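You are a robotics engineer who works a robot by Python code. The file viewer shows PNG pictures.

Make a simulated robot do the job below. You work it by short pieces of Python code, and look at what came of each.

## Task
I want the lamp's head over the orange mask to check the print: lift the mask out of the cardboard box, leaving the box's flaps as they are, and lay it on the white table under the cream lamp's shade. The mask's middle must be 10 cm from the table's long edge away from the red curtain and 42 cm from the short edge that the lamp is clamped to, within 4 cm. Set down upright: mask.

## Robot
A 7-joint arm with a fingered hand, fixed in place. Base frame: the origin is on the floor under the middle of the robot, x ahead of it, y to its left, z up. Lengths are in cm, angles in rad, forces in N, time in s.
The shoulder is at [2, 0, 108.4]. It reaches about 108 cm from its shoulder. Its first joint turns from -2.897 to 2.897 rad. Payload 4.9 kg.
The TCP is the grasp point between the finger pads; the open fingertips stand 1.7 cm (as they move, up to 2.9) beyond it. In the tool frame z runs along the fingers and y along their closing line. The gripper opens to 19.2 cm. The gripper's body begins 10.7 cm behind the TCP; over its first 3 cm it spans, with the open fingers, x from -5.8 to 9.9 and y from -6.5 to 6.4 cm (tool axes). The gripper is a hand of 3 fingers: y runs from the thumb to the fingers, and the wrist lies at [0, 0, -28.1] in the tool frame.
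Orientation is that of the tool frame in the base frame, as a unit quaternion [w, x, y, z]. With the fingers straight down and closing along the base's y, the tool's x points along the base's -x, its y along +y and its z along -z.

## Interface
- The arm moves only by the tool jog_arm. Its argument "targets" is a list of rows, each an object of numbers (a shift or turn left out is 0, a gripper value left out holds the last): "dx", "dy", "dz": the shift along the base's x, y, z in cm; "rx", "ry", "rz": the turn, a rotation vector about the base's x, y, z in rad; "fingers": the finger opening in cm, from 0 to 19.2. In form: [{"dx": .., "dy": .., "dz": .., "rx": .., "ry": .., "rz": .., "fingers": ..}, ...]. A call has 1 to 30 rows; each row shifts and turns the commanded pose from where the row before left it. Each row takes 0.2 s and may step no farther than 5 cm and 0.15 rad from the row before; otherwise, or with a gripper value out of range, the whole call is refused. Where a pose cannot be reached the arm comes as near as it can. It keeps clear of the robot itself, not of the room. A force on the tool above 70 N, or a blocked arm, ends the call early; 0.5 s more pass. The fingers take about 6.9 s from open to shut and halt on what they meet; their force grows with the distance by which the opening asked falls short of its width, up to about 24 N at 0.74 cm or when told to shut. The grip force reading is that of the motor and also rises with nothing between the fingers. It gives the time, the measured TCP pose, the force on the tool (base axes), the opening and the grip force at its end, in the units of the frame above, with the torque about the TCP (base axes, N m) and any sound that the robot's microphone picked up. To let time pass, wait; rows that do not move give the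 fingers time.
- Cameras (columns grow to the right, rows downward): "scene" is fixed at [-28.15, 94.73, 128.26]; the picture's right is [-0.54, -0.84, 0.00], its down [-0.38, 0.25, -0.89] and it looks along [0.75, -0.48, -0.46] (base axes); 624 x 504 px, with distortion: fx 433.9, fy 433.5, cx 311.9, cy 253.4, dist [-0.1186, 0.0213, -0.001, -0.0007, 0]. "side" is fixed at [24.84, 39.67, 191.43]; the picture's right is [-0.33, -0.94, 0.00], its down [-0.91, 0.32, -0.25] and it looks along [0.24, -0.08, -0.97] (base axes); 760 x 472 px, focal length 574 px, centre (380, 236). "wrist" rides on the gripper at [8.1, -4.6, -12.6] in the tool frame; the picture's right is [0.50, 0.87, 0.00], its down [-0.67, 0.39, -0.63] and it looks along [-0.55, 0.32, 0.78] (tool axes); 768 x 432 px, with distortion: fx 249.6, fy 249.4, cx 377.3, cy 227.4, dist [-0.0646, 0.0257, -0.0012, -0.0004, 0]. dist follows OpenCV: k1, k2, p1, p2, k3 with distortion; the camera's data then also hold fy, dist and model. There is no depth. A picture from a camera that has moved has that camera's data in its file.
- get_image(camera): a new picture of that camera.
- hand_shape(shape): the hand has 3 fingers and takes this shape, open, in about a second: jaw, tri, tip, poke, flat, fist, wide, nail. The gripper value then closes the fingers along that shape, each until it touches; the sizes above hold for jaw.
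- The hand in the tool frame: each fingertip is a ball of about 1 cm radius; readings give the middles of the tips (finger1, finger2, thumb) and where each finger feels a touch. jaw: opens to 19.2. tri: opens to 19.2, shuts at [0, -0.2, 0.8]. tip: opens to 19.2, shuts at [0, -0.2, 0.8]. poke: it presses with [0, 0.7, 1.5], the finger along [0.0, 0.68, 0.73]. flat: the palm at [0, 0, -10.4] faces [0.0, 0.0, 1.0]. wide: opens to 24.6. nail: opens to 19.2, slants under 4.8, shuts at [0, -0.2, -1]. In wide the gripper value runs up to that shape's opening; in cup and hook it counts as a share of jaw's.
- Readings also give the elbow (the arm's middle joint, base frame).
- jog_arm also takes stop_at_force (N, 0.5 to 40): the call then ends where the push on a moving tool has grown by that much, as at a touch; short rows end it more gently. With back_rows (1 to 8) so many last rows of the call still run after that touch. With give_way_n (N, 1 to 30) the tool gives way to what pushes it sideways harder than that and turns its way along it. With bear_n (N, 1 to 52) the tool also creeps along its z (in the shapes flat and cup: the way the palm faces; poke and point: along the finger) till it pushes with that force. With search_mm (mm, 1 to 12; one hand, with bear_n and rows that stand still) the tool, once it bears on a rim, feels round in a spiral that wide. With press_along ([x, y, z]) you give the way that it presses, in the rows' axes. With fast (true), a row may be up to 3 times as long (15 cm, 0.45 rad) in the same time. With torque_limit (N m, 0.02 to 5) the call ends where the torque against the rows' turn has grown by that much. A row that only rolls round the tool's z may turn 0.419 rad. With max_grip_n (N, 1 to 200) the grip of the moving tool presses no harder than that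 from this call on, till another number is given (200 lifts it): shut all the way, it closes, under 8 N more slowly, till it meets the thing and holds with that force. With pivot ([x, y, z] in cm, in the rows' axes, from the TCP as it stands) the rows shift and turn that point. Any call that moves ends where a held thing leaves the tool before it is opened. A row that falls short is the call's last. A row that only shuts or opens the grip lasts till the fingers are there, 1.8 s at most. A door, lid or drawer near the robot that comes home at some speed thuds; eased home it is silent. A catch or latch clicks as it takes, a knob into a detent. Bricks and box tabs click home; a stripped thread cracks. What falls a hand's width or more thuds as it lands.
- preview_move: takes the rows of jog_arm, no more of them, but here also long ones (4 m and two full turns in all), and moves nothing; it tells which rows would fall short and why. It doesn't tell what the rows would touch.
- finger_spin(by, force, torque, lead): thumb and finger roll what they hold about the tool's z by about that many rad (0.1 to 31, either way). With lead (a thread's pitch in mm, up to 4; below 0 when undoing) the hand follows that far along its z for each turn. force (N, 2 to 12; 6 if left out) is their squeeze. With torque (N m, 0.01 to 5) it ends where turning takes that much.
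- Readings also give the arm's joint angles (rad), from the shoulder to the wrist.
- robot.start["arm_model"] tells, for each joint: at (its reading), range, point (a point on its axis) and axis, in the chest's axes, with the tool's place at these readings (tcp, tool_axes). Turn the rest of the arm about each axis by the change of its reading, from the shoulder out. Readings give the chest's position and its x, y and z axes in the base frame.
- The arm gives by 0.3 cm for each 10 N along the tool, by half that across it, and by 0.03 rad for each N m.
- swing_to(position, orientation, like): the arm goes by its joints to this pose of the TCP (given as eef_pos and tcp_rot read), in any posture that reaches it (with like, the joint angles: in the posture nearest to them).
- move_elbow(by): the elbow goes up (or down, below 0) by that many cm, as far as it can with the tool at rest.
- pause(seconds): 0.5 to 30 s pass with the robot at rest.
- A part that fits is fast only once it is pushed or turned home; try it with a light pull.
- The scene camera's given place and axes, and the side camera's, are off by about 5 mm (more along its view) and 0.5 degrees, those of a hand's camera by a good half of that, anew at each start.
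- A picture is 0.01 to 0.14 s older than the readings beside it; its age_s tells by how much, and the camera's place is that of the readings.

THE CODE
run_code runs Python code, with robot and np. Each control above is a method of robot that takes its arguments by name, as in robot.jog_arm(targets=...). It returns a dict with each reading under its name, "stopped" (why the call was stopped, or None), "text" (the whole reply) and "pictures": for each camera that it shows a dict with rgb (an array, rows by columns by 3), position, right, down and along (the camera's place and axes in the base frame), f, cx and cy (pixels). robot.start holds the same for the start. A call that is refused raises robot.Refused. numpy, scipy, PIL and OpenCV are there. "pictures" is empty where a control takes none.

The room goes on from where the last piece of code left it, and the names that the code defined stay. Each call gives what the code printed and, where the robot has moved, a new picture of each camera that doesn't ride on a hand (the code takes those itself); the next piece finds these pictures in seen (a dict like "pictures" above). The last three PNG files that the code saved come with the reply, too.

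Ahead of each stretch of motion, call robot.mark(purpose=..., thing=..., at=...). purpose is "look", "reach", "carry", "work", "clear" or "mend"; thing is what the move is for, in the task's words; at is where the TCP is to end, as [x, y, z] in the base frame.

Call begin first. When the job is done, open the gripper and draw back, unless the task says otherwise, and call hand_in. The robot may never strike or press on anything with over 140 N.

Request:
begin()

```text
The code runs in /workdir/runs/start0.
time: 0.0
eef_pos: [16.65, 39.8, 102.0]
tcp_rot: [-0.001, -0.001, 1.0, -0.001]
ft_force: [-0.4, -0.5, 0.5]
ft_torque: [-0.01, -0.03, -0.03]
gripper_width: 19.19
finger_force: 0.1
shape: jaw
fingertips: [[9.15, 5.28, 0.8], [-9.11, 5.34, 0.82], [0.01, -10.63, 0.78]]
joint angles: [-1.381, -0.188, 0.255, 1.93, 0.0, 1.147, -0.19]
elbow: [2.29, 1.82, 143.9]
chest position: [0.1, -0.09, 108.4]
chest axes: [[1.0, -0.0002, 0.0], [0.0002, 1.0, -0.0001], [0.0, 0.0001, 1.0]]
at 0 s; pictures: scene, side
```

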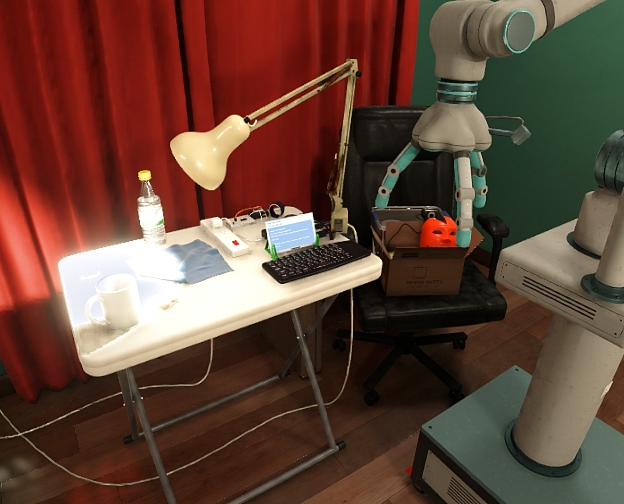

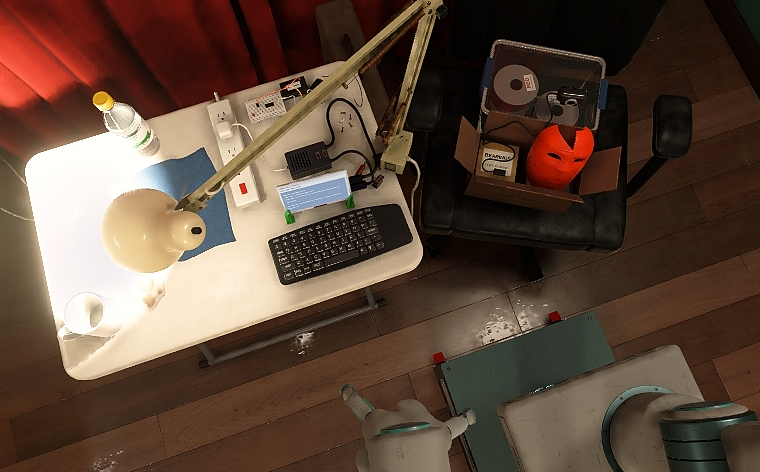

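```python
from PIL import Image
import cv2
print(robot.start.keys())
print(robot.start['arm_model'])
P={}
for c in ['scene','side','wrist']:
    r=robot.get_image(camera=c)
    p=r['pictures'][c]; P[c]=p
    print(c,{k:v for k,v in p.items() if k!='rgb'})
def crop(p,x0,y0,x1,y1,s,name,gamma=1.0):
    im=p['rgb'][y0:y1,x0:x1]
    im=(255*(im/255.)**gamma).astype(np.uint8)
    im=cv2.resize(im,None,fx=s,fy=s,interpolation=cv2.INTER_CUBIC)
    Image.fromarray(im).save(name)
crop(P['side'],440,80,640,230,6,'a.png',0.7)
crop(P['scene'],360,185,510,310,7,'b.png',0.7)
Image.fromarray(P['wrist']['rgb']).save('c.png')
```

```text
dict_keys(['stopped', 'text', 'time', 'eef_pos', 'tcp_rot', 'ft_force', 'ft_torque', 'gripper_width', 'finger_force', 'shape', 'fingertips', 'joint angles', 'elbow', 'chest position', 'chest axes', 'pictures', 'arm_model'])
{'at': [-1.38038, -0.18902, 0.25412, 1.93051, -0.00017, 1.14616, -0.19007], 'range': [[-2.86234, 2.86234], [-1.46608, 2.05949], [-0.45379, 1.65806], [0.03491, 2.56563], [-2.86234, 2.86234], [-2.00713, 2.00713], [-3.00197, 3.00197]], 'point': [[2.0, -0.01, -17.32], [2.0, -0.01, 0.02], [1.35, -3.35, 17.79], [2.33, 1.69, 35.58], [4.96, 15.35, 33.63], [16.6, 39.69, 21.83], [16.6, 39.69, 14.83]], 'axis': [[0.0, 0.0001, -1.0], [-0.9819, 0.1892, 0.0], [-0.9819, 0.1892, 0.0], [-0.9819, 0.1892, 0.0], [0.1724, 0.8947, -0.4121], [-0.9819, 0.1892, -0.0001], [0.0001, 0.0, -1.0]], 'slides': [False, False, False, False, False, False, False], 'tcp': [16.6, 39.69, -6.29], 'tool_axes': [[-1.0, 0.0002, -0.0001], [0.0002, 1.0, 0.0], [0.0001, 0.0, -1.0]]}
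scene {'position': array([-28.15,  94.73, 128.26]), 'right': array([-0.5436, -0.8394,  0.    ]), 'down': array([-0.3822,  0.2475, -0.8903]), 'along': array([ 0.7473, -0.484 , -0.4553]), 'f': 433.9, 'cx': 311.9, 'cy': 253.4, 'fy': 433.5, 'dist': array([-0.1186,  0.0213, -0.001 , -0.0007,  0.    ]), 'model': 'radial', 'age_s': 0.05}
side {'position': array([ 24.84,  39.67, 191.43]), 'right': array([-0.3278, -0.9447,  0.    ]), 'down': array([-0.9141,  0.3172, -0.2528]), 'along': array([ 0.2388, -0.0829, -0.9675]), 'f': 574.2, 'cx': 380.0, 'cy': 236.0, 'age_s': 0.045}
wrist {'position': array([  8.45,  35.04, 114.66]), 'right': array([-4.991e-01,  8.665e-01,  5.000e-04]), 'down': array([0.6723, 0.3869, 0.6312]), 'along': array([ 0.5467,  0.3154, -0.7756]), 'f': 249.6, 'cx': 377.3, 'cy': 227.4, 'fy': 249.4, 'dist': array([-0.0646,  0.0257, -0.0012, -0.0004,  0.    ]), 'model': 'radial', 'age_s': 0.05}
at 0 s; pictures: a.png, b.png, c.png
```

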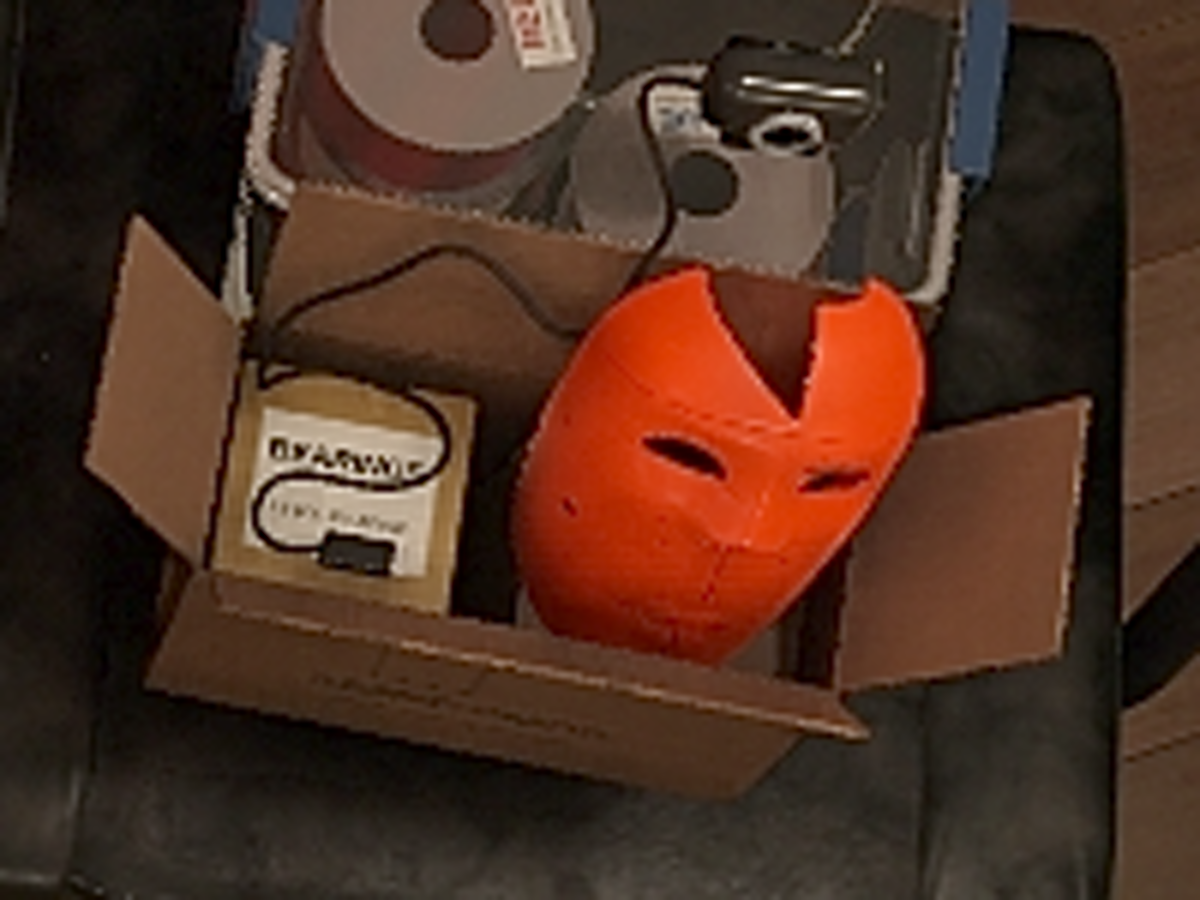

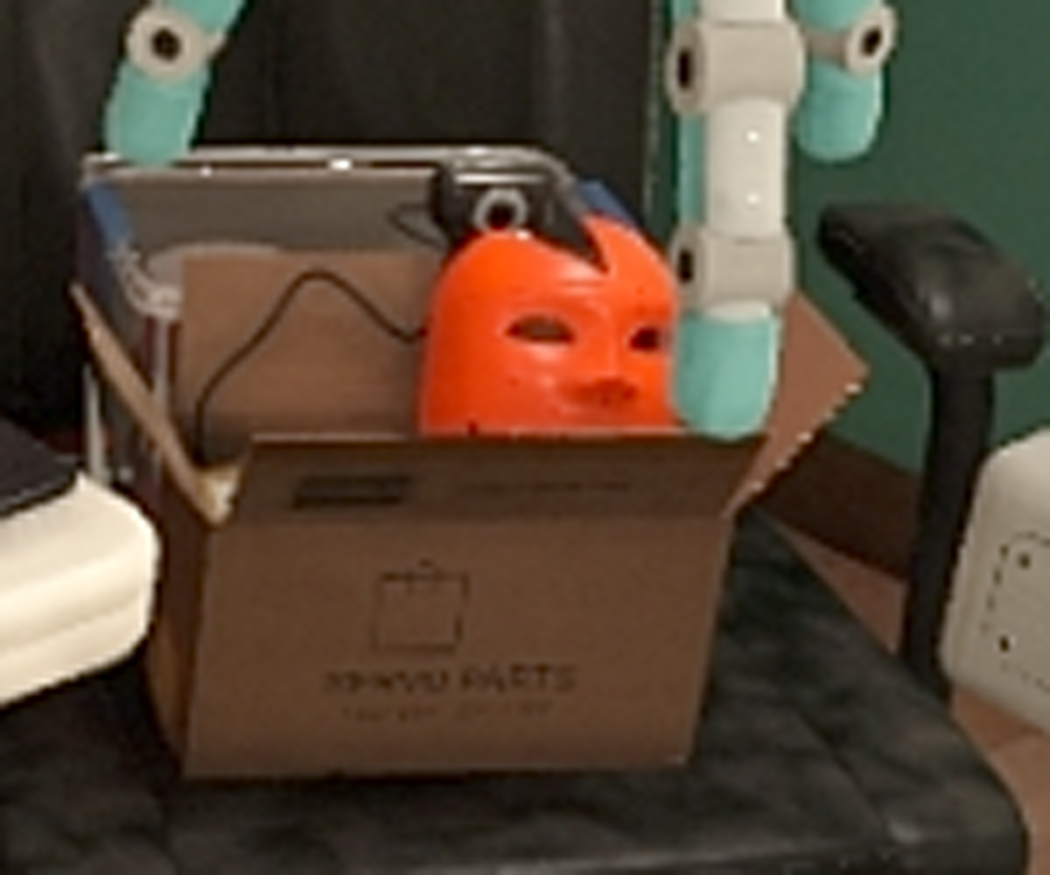

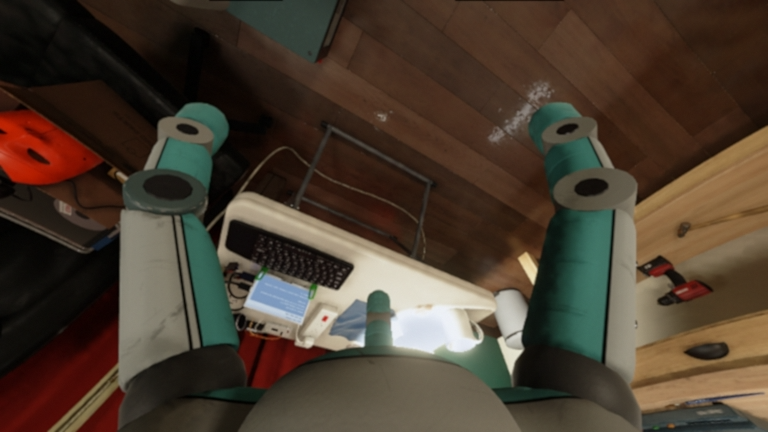

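```python
def ray(p,u,v):
    fx=p['f']; fy=p.get('fy',fx)
    K=np.array([[fx,0,p['cx']],[0,fy,p['cy']],[0,0,1.]])
    d=np.array(p.get('dist',np.zeros(5)),float)
    x,y=cv2.undistortPointsIter(np.array([[[u,v]]],float),K,d,None,None,(3,100,1e-9))[0,0]
    r=x*np.array(p['right'])+y*np.array(p['down'])+np.array(p['along'])
    return np.array(p['position'],float),r/np.linalg.norm(r)
def proj(p,X):
    X=np.atleast_2d(np.array(X,float))-p['position']
    C=np.stack([X@p['right'],X@p['down'],X@p['along']],1)
    fx=p['f']; fy=p.get('fy',fx)
    K=np.array([[fx,0,p['cx']],[0,fy,p['cy']],[0,0,1.]])
    d=np.array(p.get('dist',np.zeros(5)),float)
    return cv2.projectPoints(C,np.zeros(3),np.zeros(3),K,d)[0][:,0]
def tri(*obs):
    A=np.zeros((3,3));b=np.zeros(3);rs=[]
    for p,u,v in obs:
        o,r=ray(p,u,v);M=np.eye(3)-np.outer(r,r);A+=M;b+=M@o;rs.append((o,M))
    X=np.linalg.solve(A,b)
    return X.round(1),[round(float(np.linalg.norm(M@(X-o))),2) for o,M in rs]
def onz(p,u,v,z):
    o,r=ray(p,u,v);return o+r*(z-o[2])/r[2]
S=P['scene'];D=P['side'];W=P['wrist']
def a(u,v): return (D,440+(u+.5)/6-.5,80+(v+.5)/6-.5)
def b(u,v): return (S,360+(u+.5)/7-.5,185+(v+.5)/7-.5)
for n,x,y in [('eyeL',(683,457),(540,329)),('eyeR',(835,480),(650,338)),('notch',(797,418),(605,272)),('nose',(728,545),(607,385)),('hornR',(872,280),(600,215)),('hornL',(705,266),(505,228)),
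 ('box fl bottom',(147,686),(187,776)),('box fr bottom',(737,798),(690,762)),('box fl top',(203,572),(217,522)),('box fr top',(838,692),(735,512)),('flap f l',(215,606),(252,437)),('flap f r',(868,738),(768,436)),('backflap l',(298,185),(183,254)),('lflap back',(135,215),(75,287)),('rflap f',(1060,652),(866,374))]:
    print(n,tri(a(*x),b(*y)))
crop(D,10,40,450,400,3,'a.png',1.3)
crop(S,40,40,400,390,3,'b.png',1.3)
crop(W,0,70,140,260,6,'c.png',.7)
```

```text
eyeL (array([ 60.7, -14.5,  68.1]), [0.66, 0.66])
eyeR (array([ 58.2, -19.9,  67.2]), [0.73, 0.73])
notch (array([ 60.1, -18. ,  70.5]), [0.7, 0.7])
nose (array([ 57.2, -15.6,  66.2]), [0.53, 0.53])
hornR (array([ 64.3, -22.6,  71.1]), [0.9, 0.9])
hornL (array([ 66.7, -17.4,  70.7]), [0.36, 0.36])
box fl bottom (array([64.8,  2.7, 46.1]), [0.65, 0.65])
box fr bottom (array([ 51.5, -20. ,  46.1]), [0.73, 0.73])
box fl top (array([64.6,  2.5, 60.6]), [0.62, 0.62])
box fr top (array([ 51.5, -19.7,  60.6]), [0.58, 0.58])
flap f l (array([61.1,  4.4, 67.1]), [0.5, 0.5])
flap f r (array([ 48.4, -17.1,  66.7]), [0.78, 0.78])
backflap l (array([75.8, -4.5, 68.9]), [0.63, 0.63])
lflap back (array([77. ,  1.7, 68.1]), [0.55, 0.55])
rflap f (array([ 48.9, -24.9,  67.7]), [0.78, 0.78])
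at 0 s; pictures: a.png, b.png, c.png
```

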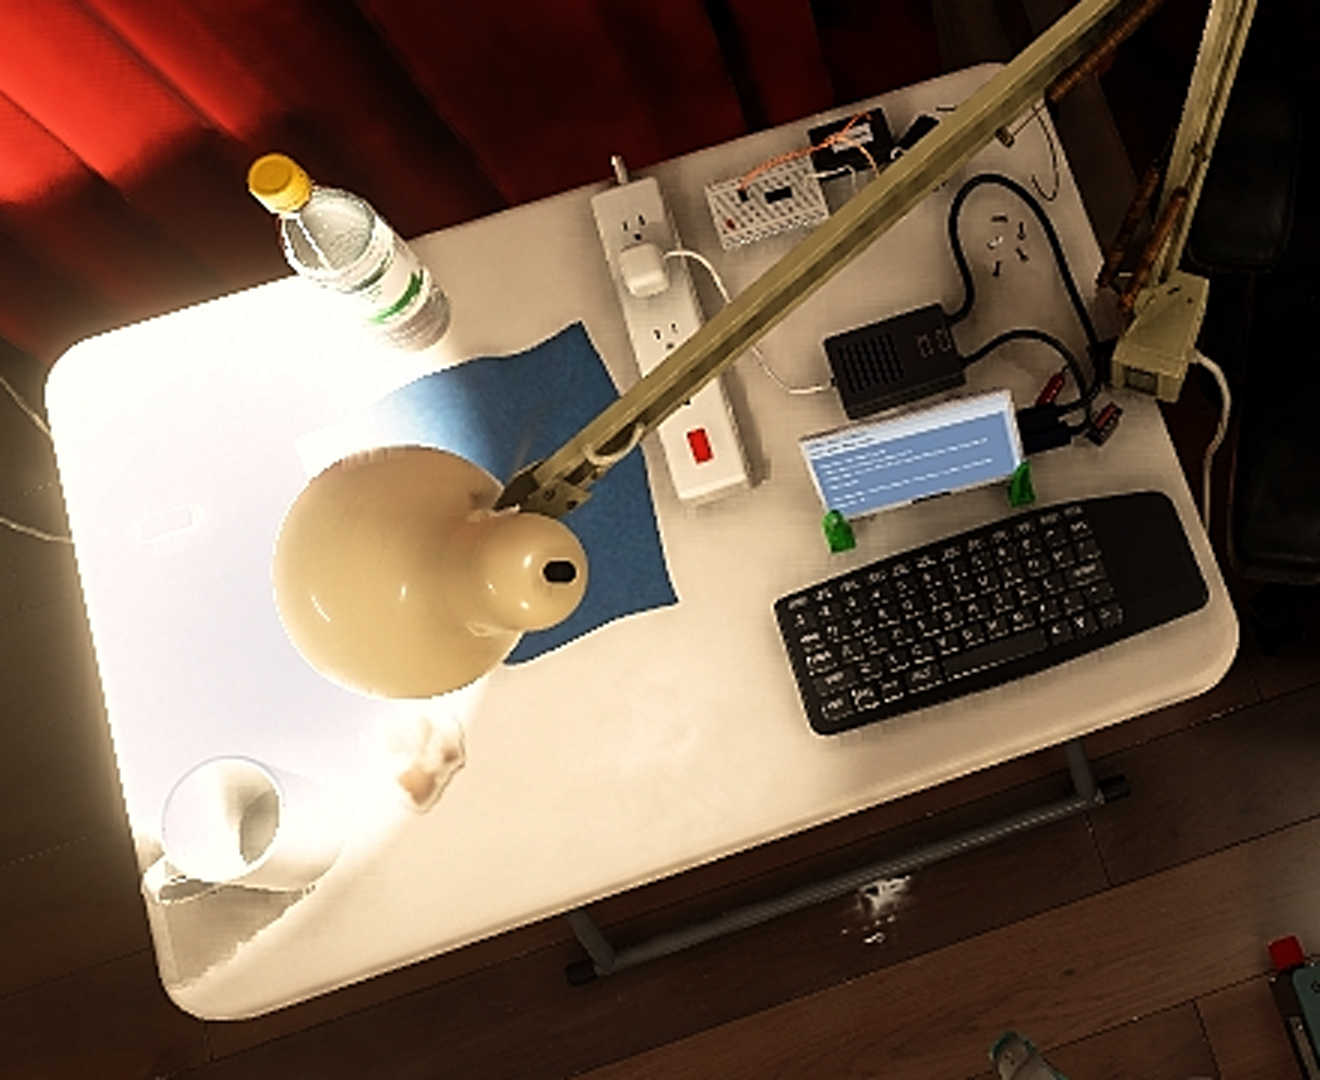

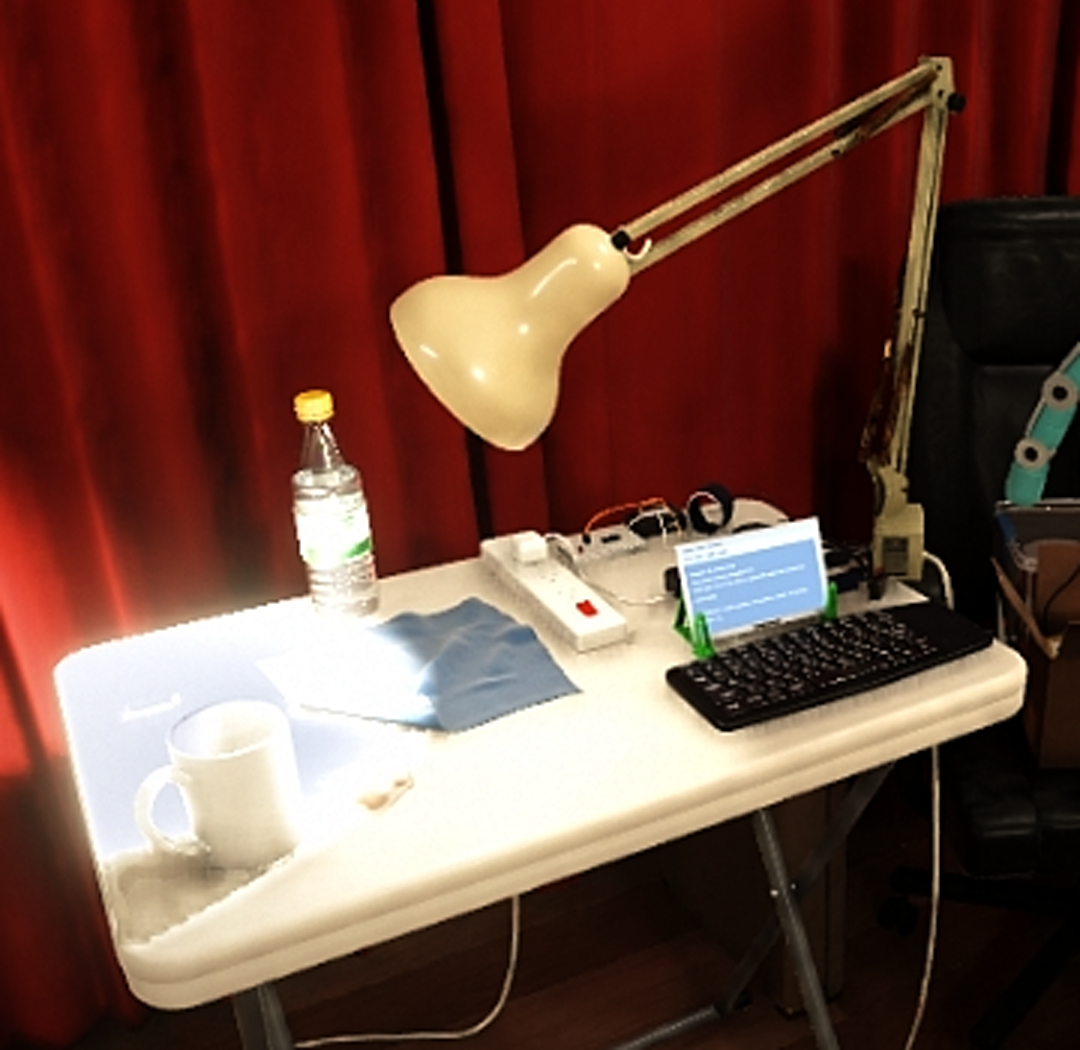

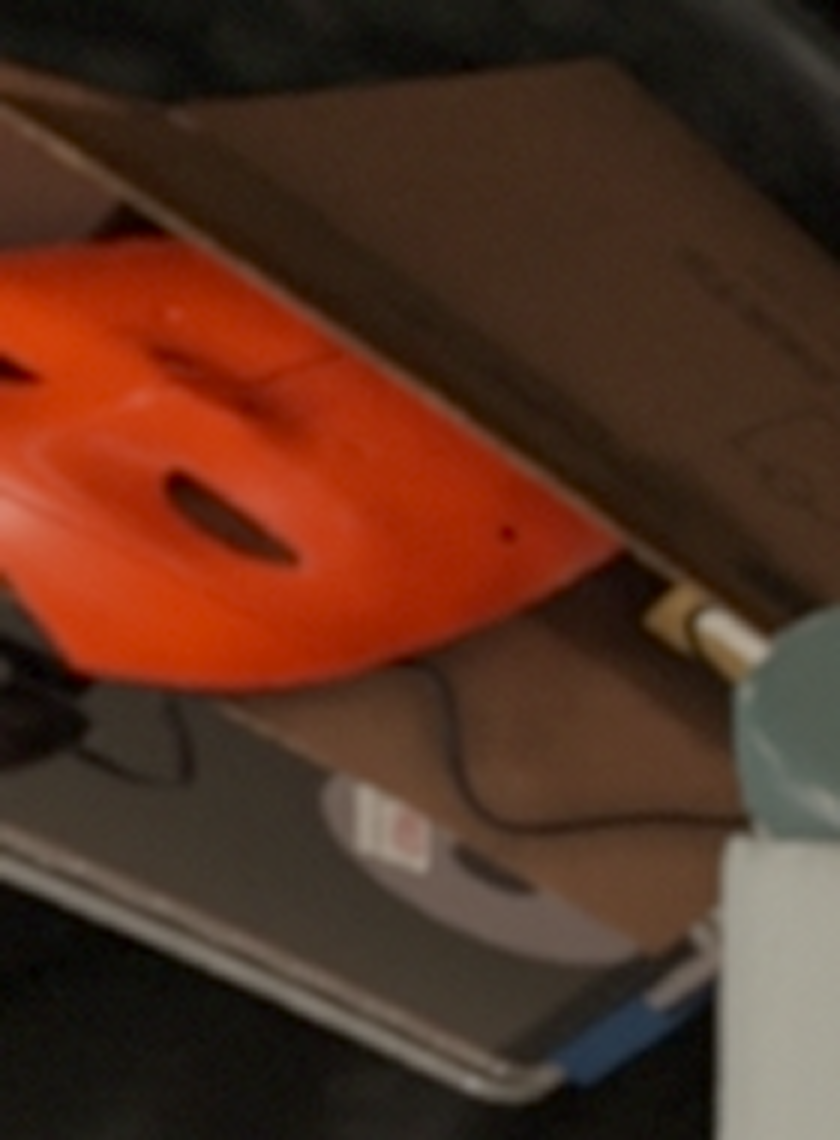

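```python
def a2(u,v): return (D,10+(u+.5)/3-.5,40+(v+.5)/3-.5)
def b2(u,v): return (S,40+(u+.5)/3-.5,40+(v+.5)/3-.5)
for n,x,y in [('cloth fr',(678,602),(583,690)),('cloth br',(580,320),(474,597)),('switch',(698,445),(587,608)),('cap',(275,178),(313,397)),('kb fl',(820,733),(722,728)),('kb bl',(778,600),(668,672)),('mug',(222,818),(226,728)),('tissue',(425,785),(378,797)),('shade cap',(540,570),(590,258)),('shade ctr',(400,572),(475,360)),('clamp',(1140,378),(895,555)),('green',(838,545),(704,652))]:
    print(n,tri(a2(*x),b2(*y)))
print('elbow',tri((D,433,5),(S,352,64)))
for z in [70,71,72]:
  print(z)
  for n,x in [('front1',(260,1015)),('front2',(700,872)),('front3',(1200,697)),('right1',(1232,600)),('right2',(1165,420)),('right3',(1060,135)),('back1',(960,68)),('back2',(100,337)),('left1',(50,420)),('left2',(155,960))]:
    print(n,onz(*a2(*x),z).round(1))
```

```text
cloth fr (array([63. , 58.9, 74.4]), [0.35, 0.35])
cloth br (array([86.1, 60.2, 74.3]), [0.52, 0.52])
switch (array([72.6, 54.1, 77. ]), [0.29, 0.29])
cap (array([90.1, 71.7, 95.6]), [0.3, 0.3])
kb fl (array([50.8, 52.2, 74.7]), [0.38, 0.38])
kb bl (array([60.5, 52.1, 75.3]), [0.29, 0.29])
mug (array([55.8, 88. , 83.6]), [0.19, 0.19])
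tissue (array([56.1, 78.6, 74.5]), [0.29, 0.29])
shade cap (array([ 54.7,  58.8, 111.7]), [0.45, 0.45])
shade ctr (array([ 59. ,  66.7, 105.1]), [0.15, 0.15])
clamp (array([67.3, 23.1, 76.9]), [0.4, 0.4])
green (array([63.2, 47.1, 74.6]), [0.35, 0.35])
elbow (array([ 71.8,  16.1, 121.5]), [0.66, 0.66])
70
front1 [45.4 94.2 70. ]
front2 [44.9 63.1 70. ]
front3 [45.2 25.9 70. ]
right1 [51.1 21.2 70. ]
right2 [65.8 21.2 70. ]
right3 [90.8 21.  70. ]
back1 [99.  26.6 70. ]
back2 [98.6 95.2 70. ]
left1 [93.2 99.9 70. ]
left2 [ 51.4 100.2  70. ]
71
front1 [45.3 93.7 71. ]
front2 [44.8 62.9 71. ]
front3 [45. 26. 71.]
right1 [50.9 21.4 71. ]
right2 [65.5 21.3 71. ]
right3 [90.3 21.2 71. ]
back1 [98.4 26.7 71. ]
back2 [98.  94.7 71. ]
left1 [92.6 99.4 71. ]
left2 [51.2 99.7 71. ]
72
front1 [45.1 93.3 72. ]
front2 [44.6 62.7 72. ]
front3 [44.8 26.1 72. ]
right1 [50.7 21.5 72. ]
right2 [65.2 21.5 72. ]
right3 [89.7 21.3 72. ]
back1 [97.8 26.8 72. ]
back2 [97.3 94.2 72. ]
left1 [92.  98.9 72. ]
left2 [51.  99.2 72. ]
at 0 s; pictures: none, as the robot has not moved
```

```python
from scipy.spatial.transform import Rotation as Rot, Slerp
from scipy.optimize import least_squares
def c0(u,v): return (W,(u+.5)/6-.5,70+(v+.5)/6-.5)
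O=np.array([64.6,2.5,0]);U=np.array([-.508,-.861,0]);V=np.array([.861,-.508,0]);Z=np.array([0,0,1.])
def uvz(X): X=np.array(X)-O; return np.stack([X@U,X@V,X@Z],-1).round(1)
def xyz(u,v,z): return O+u*U+v*V+z*Z
for n,o in [('hole',(a(570,505),b(473,430),c0(508,533))),('eyeL',(a(683,457),b(540,329),c0(228,520))),('nose',(a(728,545),b(607,385),c0(152,388)))]:
    X,e=tri(*o);print(n,X,uvz(X),e, uvz(tri(o[0],o[2])[0]), uvz(tri(o[0],o[1])[0]))
AM=robot.start['arm_model'];CH=np.array(robot.start['chest position'])
def fk(q):
    T=np.eye(4);pts=[]
    for i in range(7):
        p=np.array(AM['point'][i]);ax=np.array(AM['axis'][i]);ax/=np.linalg.norm(ax)
        pts.append(T[:3,:3]@p+T[:3,3]+CH)
        R=Rot.from_rotvec(ax*(q[i]-AM['at'][i])).as_matrix();M=np.eye(4);M[:3,:3]=R;M[:3,3]=p-R@p;T=T@M
    return T[:3,:3]@np.array(AM['tcp'])+T[:3,3]+CH,T[:3,:3]@np.array(AM['tool_axes']).T,np.array(pts)
def q2R(q): return Rot.from_quat([q[1],q[2],q[3],q[0]])
def frame(y,z):
    z=np.array(z,float);z/=np.linalg.norm(z);y=np.array(y,float);y-=z*(y@z);y/=np.linalg.norm(y)
    return Rot.from_matrix(np.stack([np.cross(y,z),y,z],1))
cmdP=np.array(robot.start['eef_pos'],float);cmdR=q2R(robot.start['tcp_rot'])
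def mkrows(Ps,Rs,F=None,p0=None,R0=None):
    p=cmdP if p0 is None else p0;R=cmdR if R0 is None else R0;rows=[]
    for i,(pp,RR) in enumerate(zip(Ps,Rs)):
        d=np.array(pp)-p;w=(RR*R.inv()).as_rotvec()
        r=dict(zip(['dx','dy','dz','rx','ry','rz'],map(float,list(d)+list(w))))
        if F is not None: r['fingers']=float(F[i])
        rows.append(r);p=np.array(pp);R=RR
    return rows
Rg=frame(V,-Z)
def placeR(az,tilt):
    az=np.radians(az);t=np.radians(tilt);h=np.array([np.cos(az),np.sin(az),0])
    return frame(-h*np.cos(t)-Z*np.sin(t),h*np.sin(t)-Z*np.cos(t))
Ps=[xyz(19.5,1.5,82),xyz(19.5,1.5,65),xyz(19.5,1.5,90),[42,30,92],[44,60,85],[54.4,64,78.6]]
Rs=[Rg,Rg,Rg,placeR(110,30),placeR(90,50),placeR(90,50)]
r=robot.preview_move(targets=mkrows(Ps,Rs));print(r['text'])
```

```text
hole [ 61.8 -11.8  62.4] [13.7  4.9 62.4] [0.57, 0.81, 0.51] [14.3  5.2 61.5] [13.6  4.8 62.9]
eyeL [ 60.7 -14.7  67.6] [16.8  5.4 67.6] [0.55, 0.9, 0.57] [17.3  5.8 66.7] [16.6  5.3 68.1]
nose [ 57.1 -15.9  66.1] [19.7  2.9 66.1] [0.27, 0.81, 0.56] [20.   2.7 66.2] [19.3  2.8 66.2]
every row is in reach
fingertips at the last pose, as now bent (base frame): [[63.4, 61.1, 74.1], [45.2, 61.1, 74.1], [54.4, 71.3, 86.3]]
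at 0 s; pictures: scene, side
```

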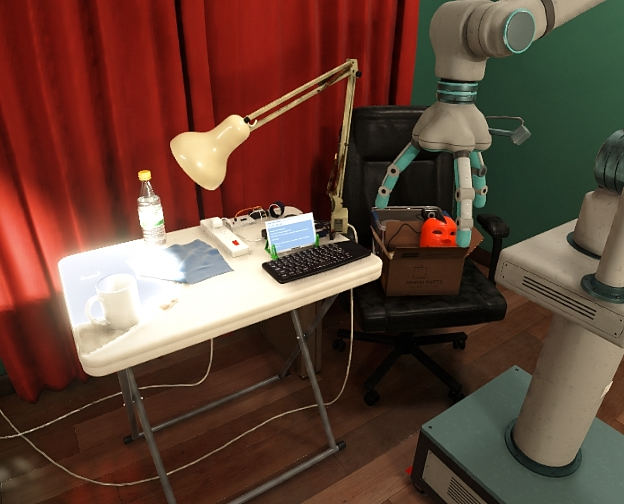

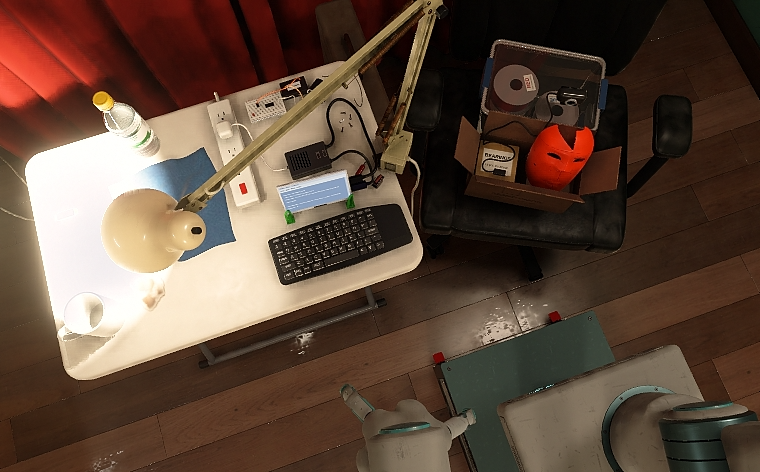

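```python
from scipy.interpolate import CubicSpline
cmdF=19.2
def plan(Pw,Rw,f=None,step=4.0,rstep=0.12,nmin=2):
    Pw=np.array([cmdP]+[np.array(p,float) for p in Pw]);Rw=[cmdR]+list(Rw)
    seg=[max(np.linalg.norm(Pw[i+1]-Pw[i])/step,(Rw[i+1]*Rw[i].inv()).magnitude()/rstep,1e-3) for i in range(len(Pw)-1)]
    s=np.r_[0,np.cumsum(seg)]
    cs=CubicSpline(s,Pw,bc_type='natural');sl=Slerp(s,Rot.concatenate(Rw))
    n=max(nmin,int(np.ceil(s[-1]))+2)
    w=np.minimum(np.minimum(np.arange(1,n+1),np.arange(n,0,-1))/3.,1);t=np.clip(np.cumsum(w)/w.sum()*s[-1],0,s[-1])
    F=None if f is None else [f]*n
    return cs(t),[sl(x) for x in t],F
def show(r):
    for k in ['stopped','time','eef_pos','tcp_rot','ft_force','ft_torque','gripper_width','finger_force','fingertips','joint angles','elbow']: print(k,r.get(k))
def go(Pw,Rw,f=None,step=4.0,rstep=0.12,nmin=2,**kw):
    global cmdP,cmdR,last
    Ps,Rs,F=plan(Pw,Rw,f,step,rstep,nmin)
    last=robot.jog_arm(targets=mkrows(Ps,Rs,F),**kw)
    if last['stopped']: cmdP=np.array(last['eef_pos'],float);cmdR=q2R(last['tcp_rot'])
    else: cmdP=np.array(Ps[-1]);cmdR=Rs[-1]
    print(last['text']);return last
def pic(c): return robot.get_image(camera=c)['pictures'][c]
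robot.mark(purpose='reach',thing='orange mask',at=xyz(19.5,1.5,65).tolist())
go([xyz(8,-4,85)],[Rg])
W1=pic('wrist');crop(W1,0,0,768,432,2,'a.png',.8)
```

```text
time: 4.5
eef_pos: [57.31, -2.52, 85.11]
tcp_rot: [0.002, 0.869, 0.494, -0.002]
ft_force: [-0.4, 1.0, 0.0]
ft_torque: [0.03, -0.02, 0.01]
gripper_width: 19.19
finger_force: 0.2
shape: jaw
fingertips: [[9.15, 5.28, 0.8], [-9.11, 5.34, 0.82], [0.01, -10.63, 0.78]]
joint angles: [-0.08, 0.311, 0.377, 1.576, -0.003, 0.88, 0.618]
elbow: [21.93, 1.46, 137.04]
joints allow a turn about the tool's z of: [2.269, -3.491]
chest position: [0.11, -0.1, 108.4]
chest axes: [[1.0, -0.0002, -0.0001], [0.0002, 1.0, 0.0], [0.0001, 0.0, 1.0]]
at 4 s; pictures: scene, side, a.png
```

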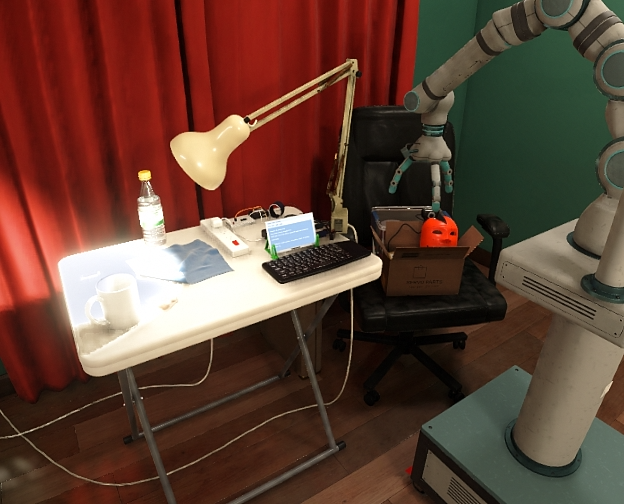

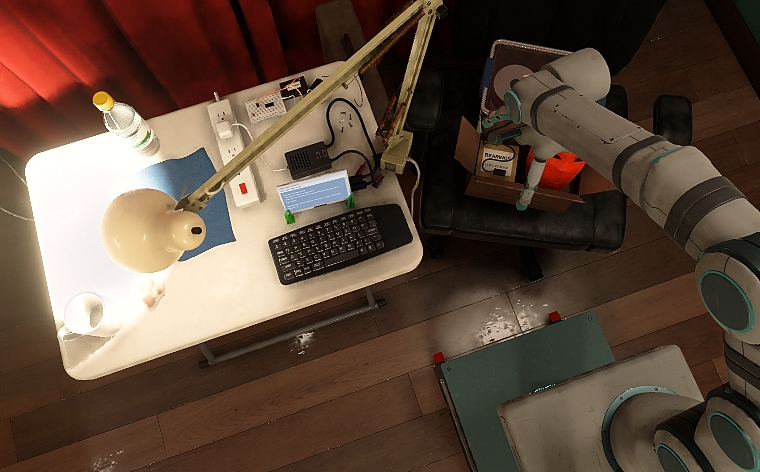

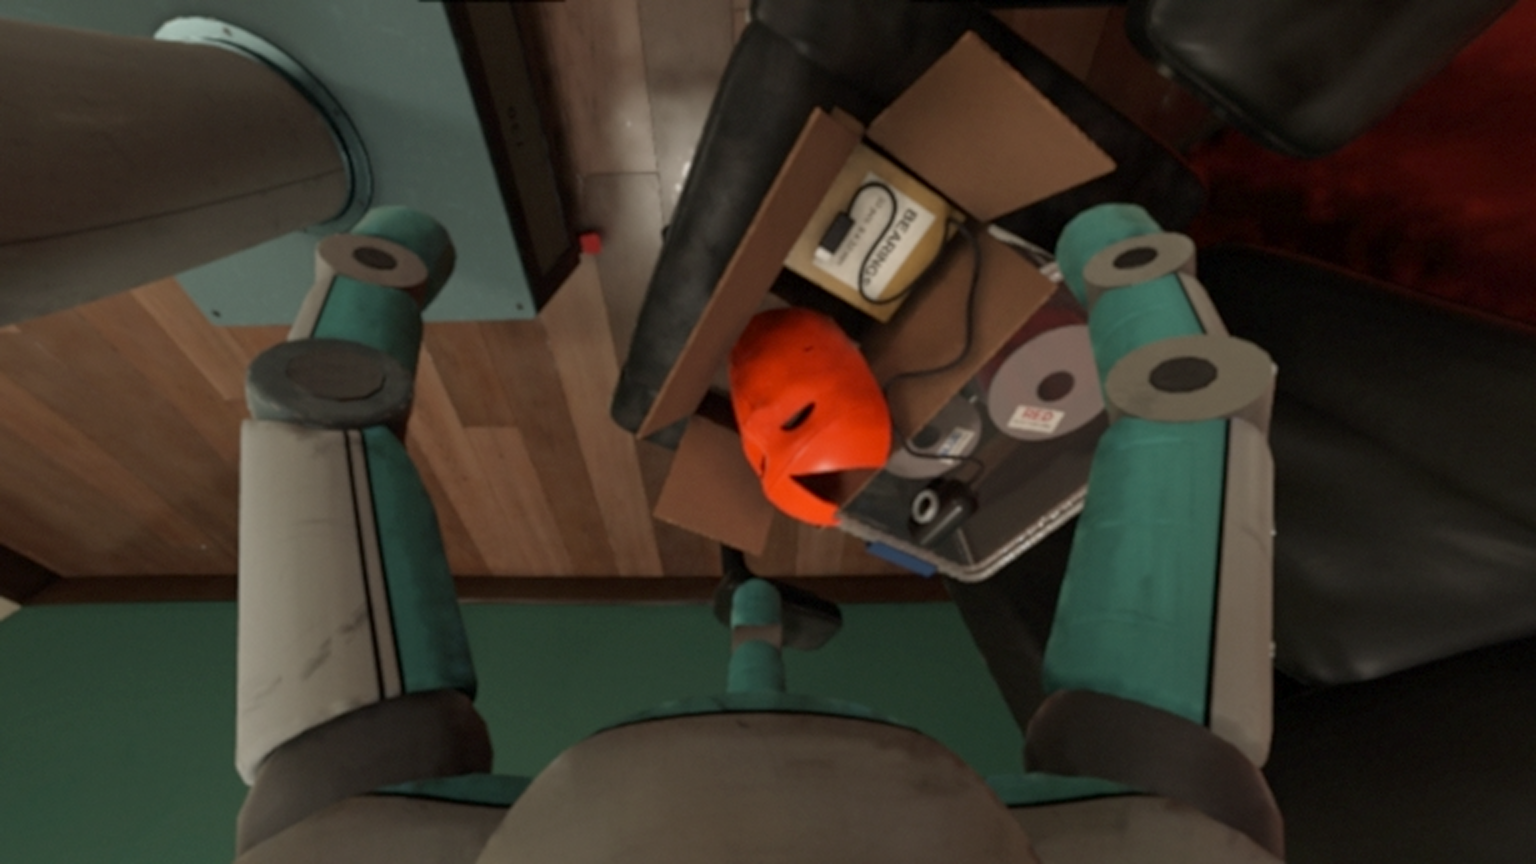

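```python
def avg(c,n=6):
    ps=[pic(c) for _ in range(n)];p=dict(ps[-1]);p['rgb']=np.mean([q['rgb'] for q in ps],0).astype(np.uint8);return p
W1=avg('wrist');S1=avg('scene')
print({k:v for k,v in W1.items() if k!='rgb'})
crop(W1,310,130,500,295,7,'a.png',.8)
crop(S1,400,195,490,265,12,'b.png',.8)
crop(D,510,110,610,205,11,'c.png',.9)
```

```text
{'position': array([57.14,  6.81, 97.75]), 'right': array([ 0.9999, -0.0144, -0.0019]), 'down': array([-0.01  , -0.7738,  0.6333]), 'along': array([-0.0107, -0.6333, -0.7739]), 'f': 249.6, 'cx': 377.3, 'cy': 227.4, 'fy': 249.4, 'dist': array([-0.0646,  0.0257, -0.0012, -0.0004,  0.    ]), 'model': 'radial', 'age_s': 0.04}
at 4 s; pictures: a.png, b.png, c.png
```

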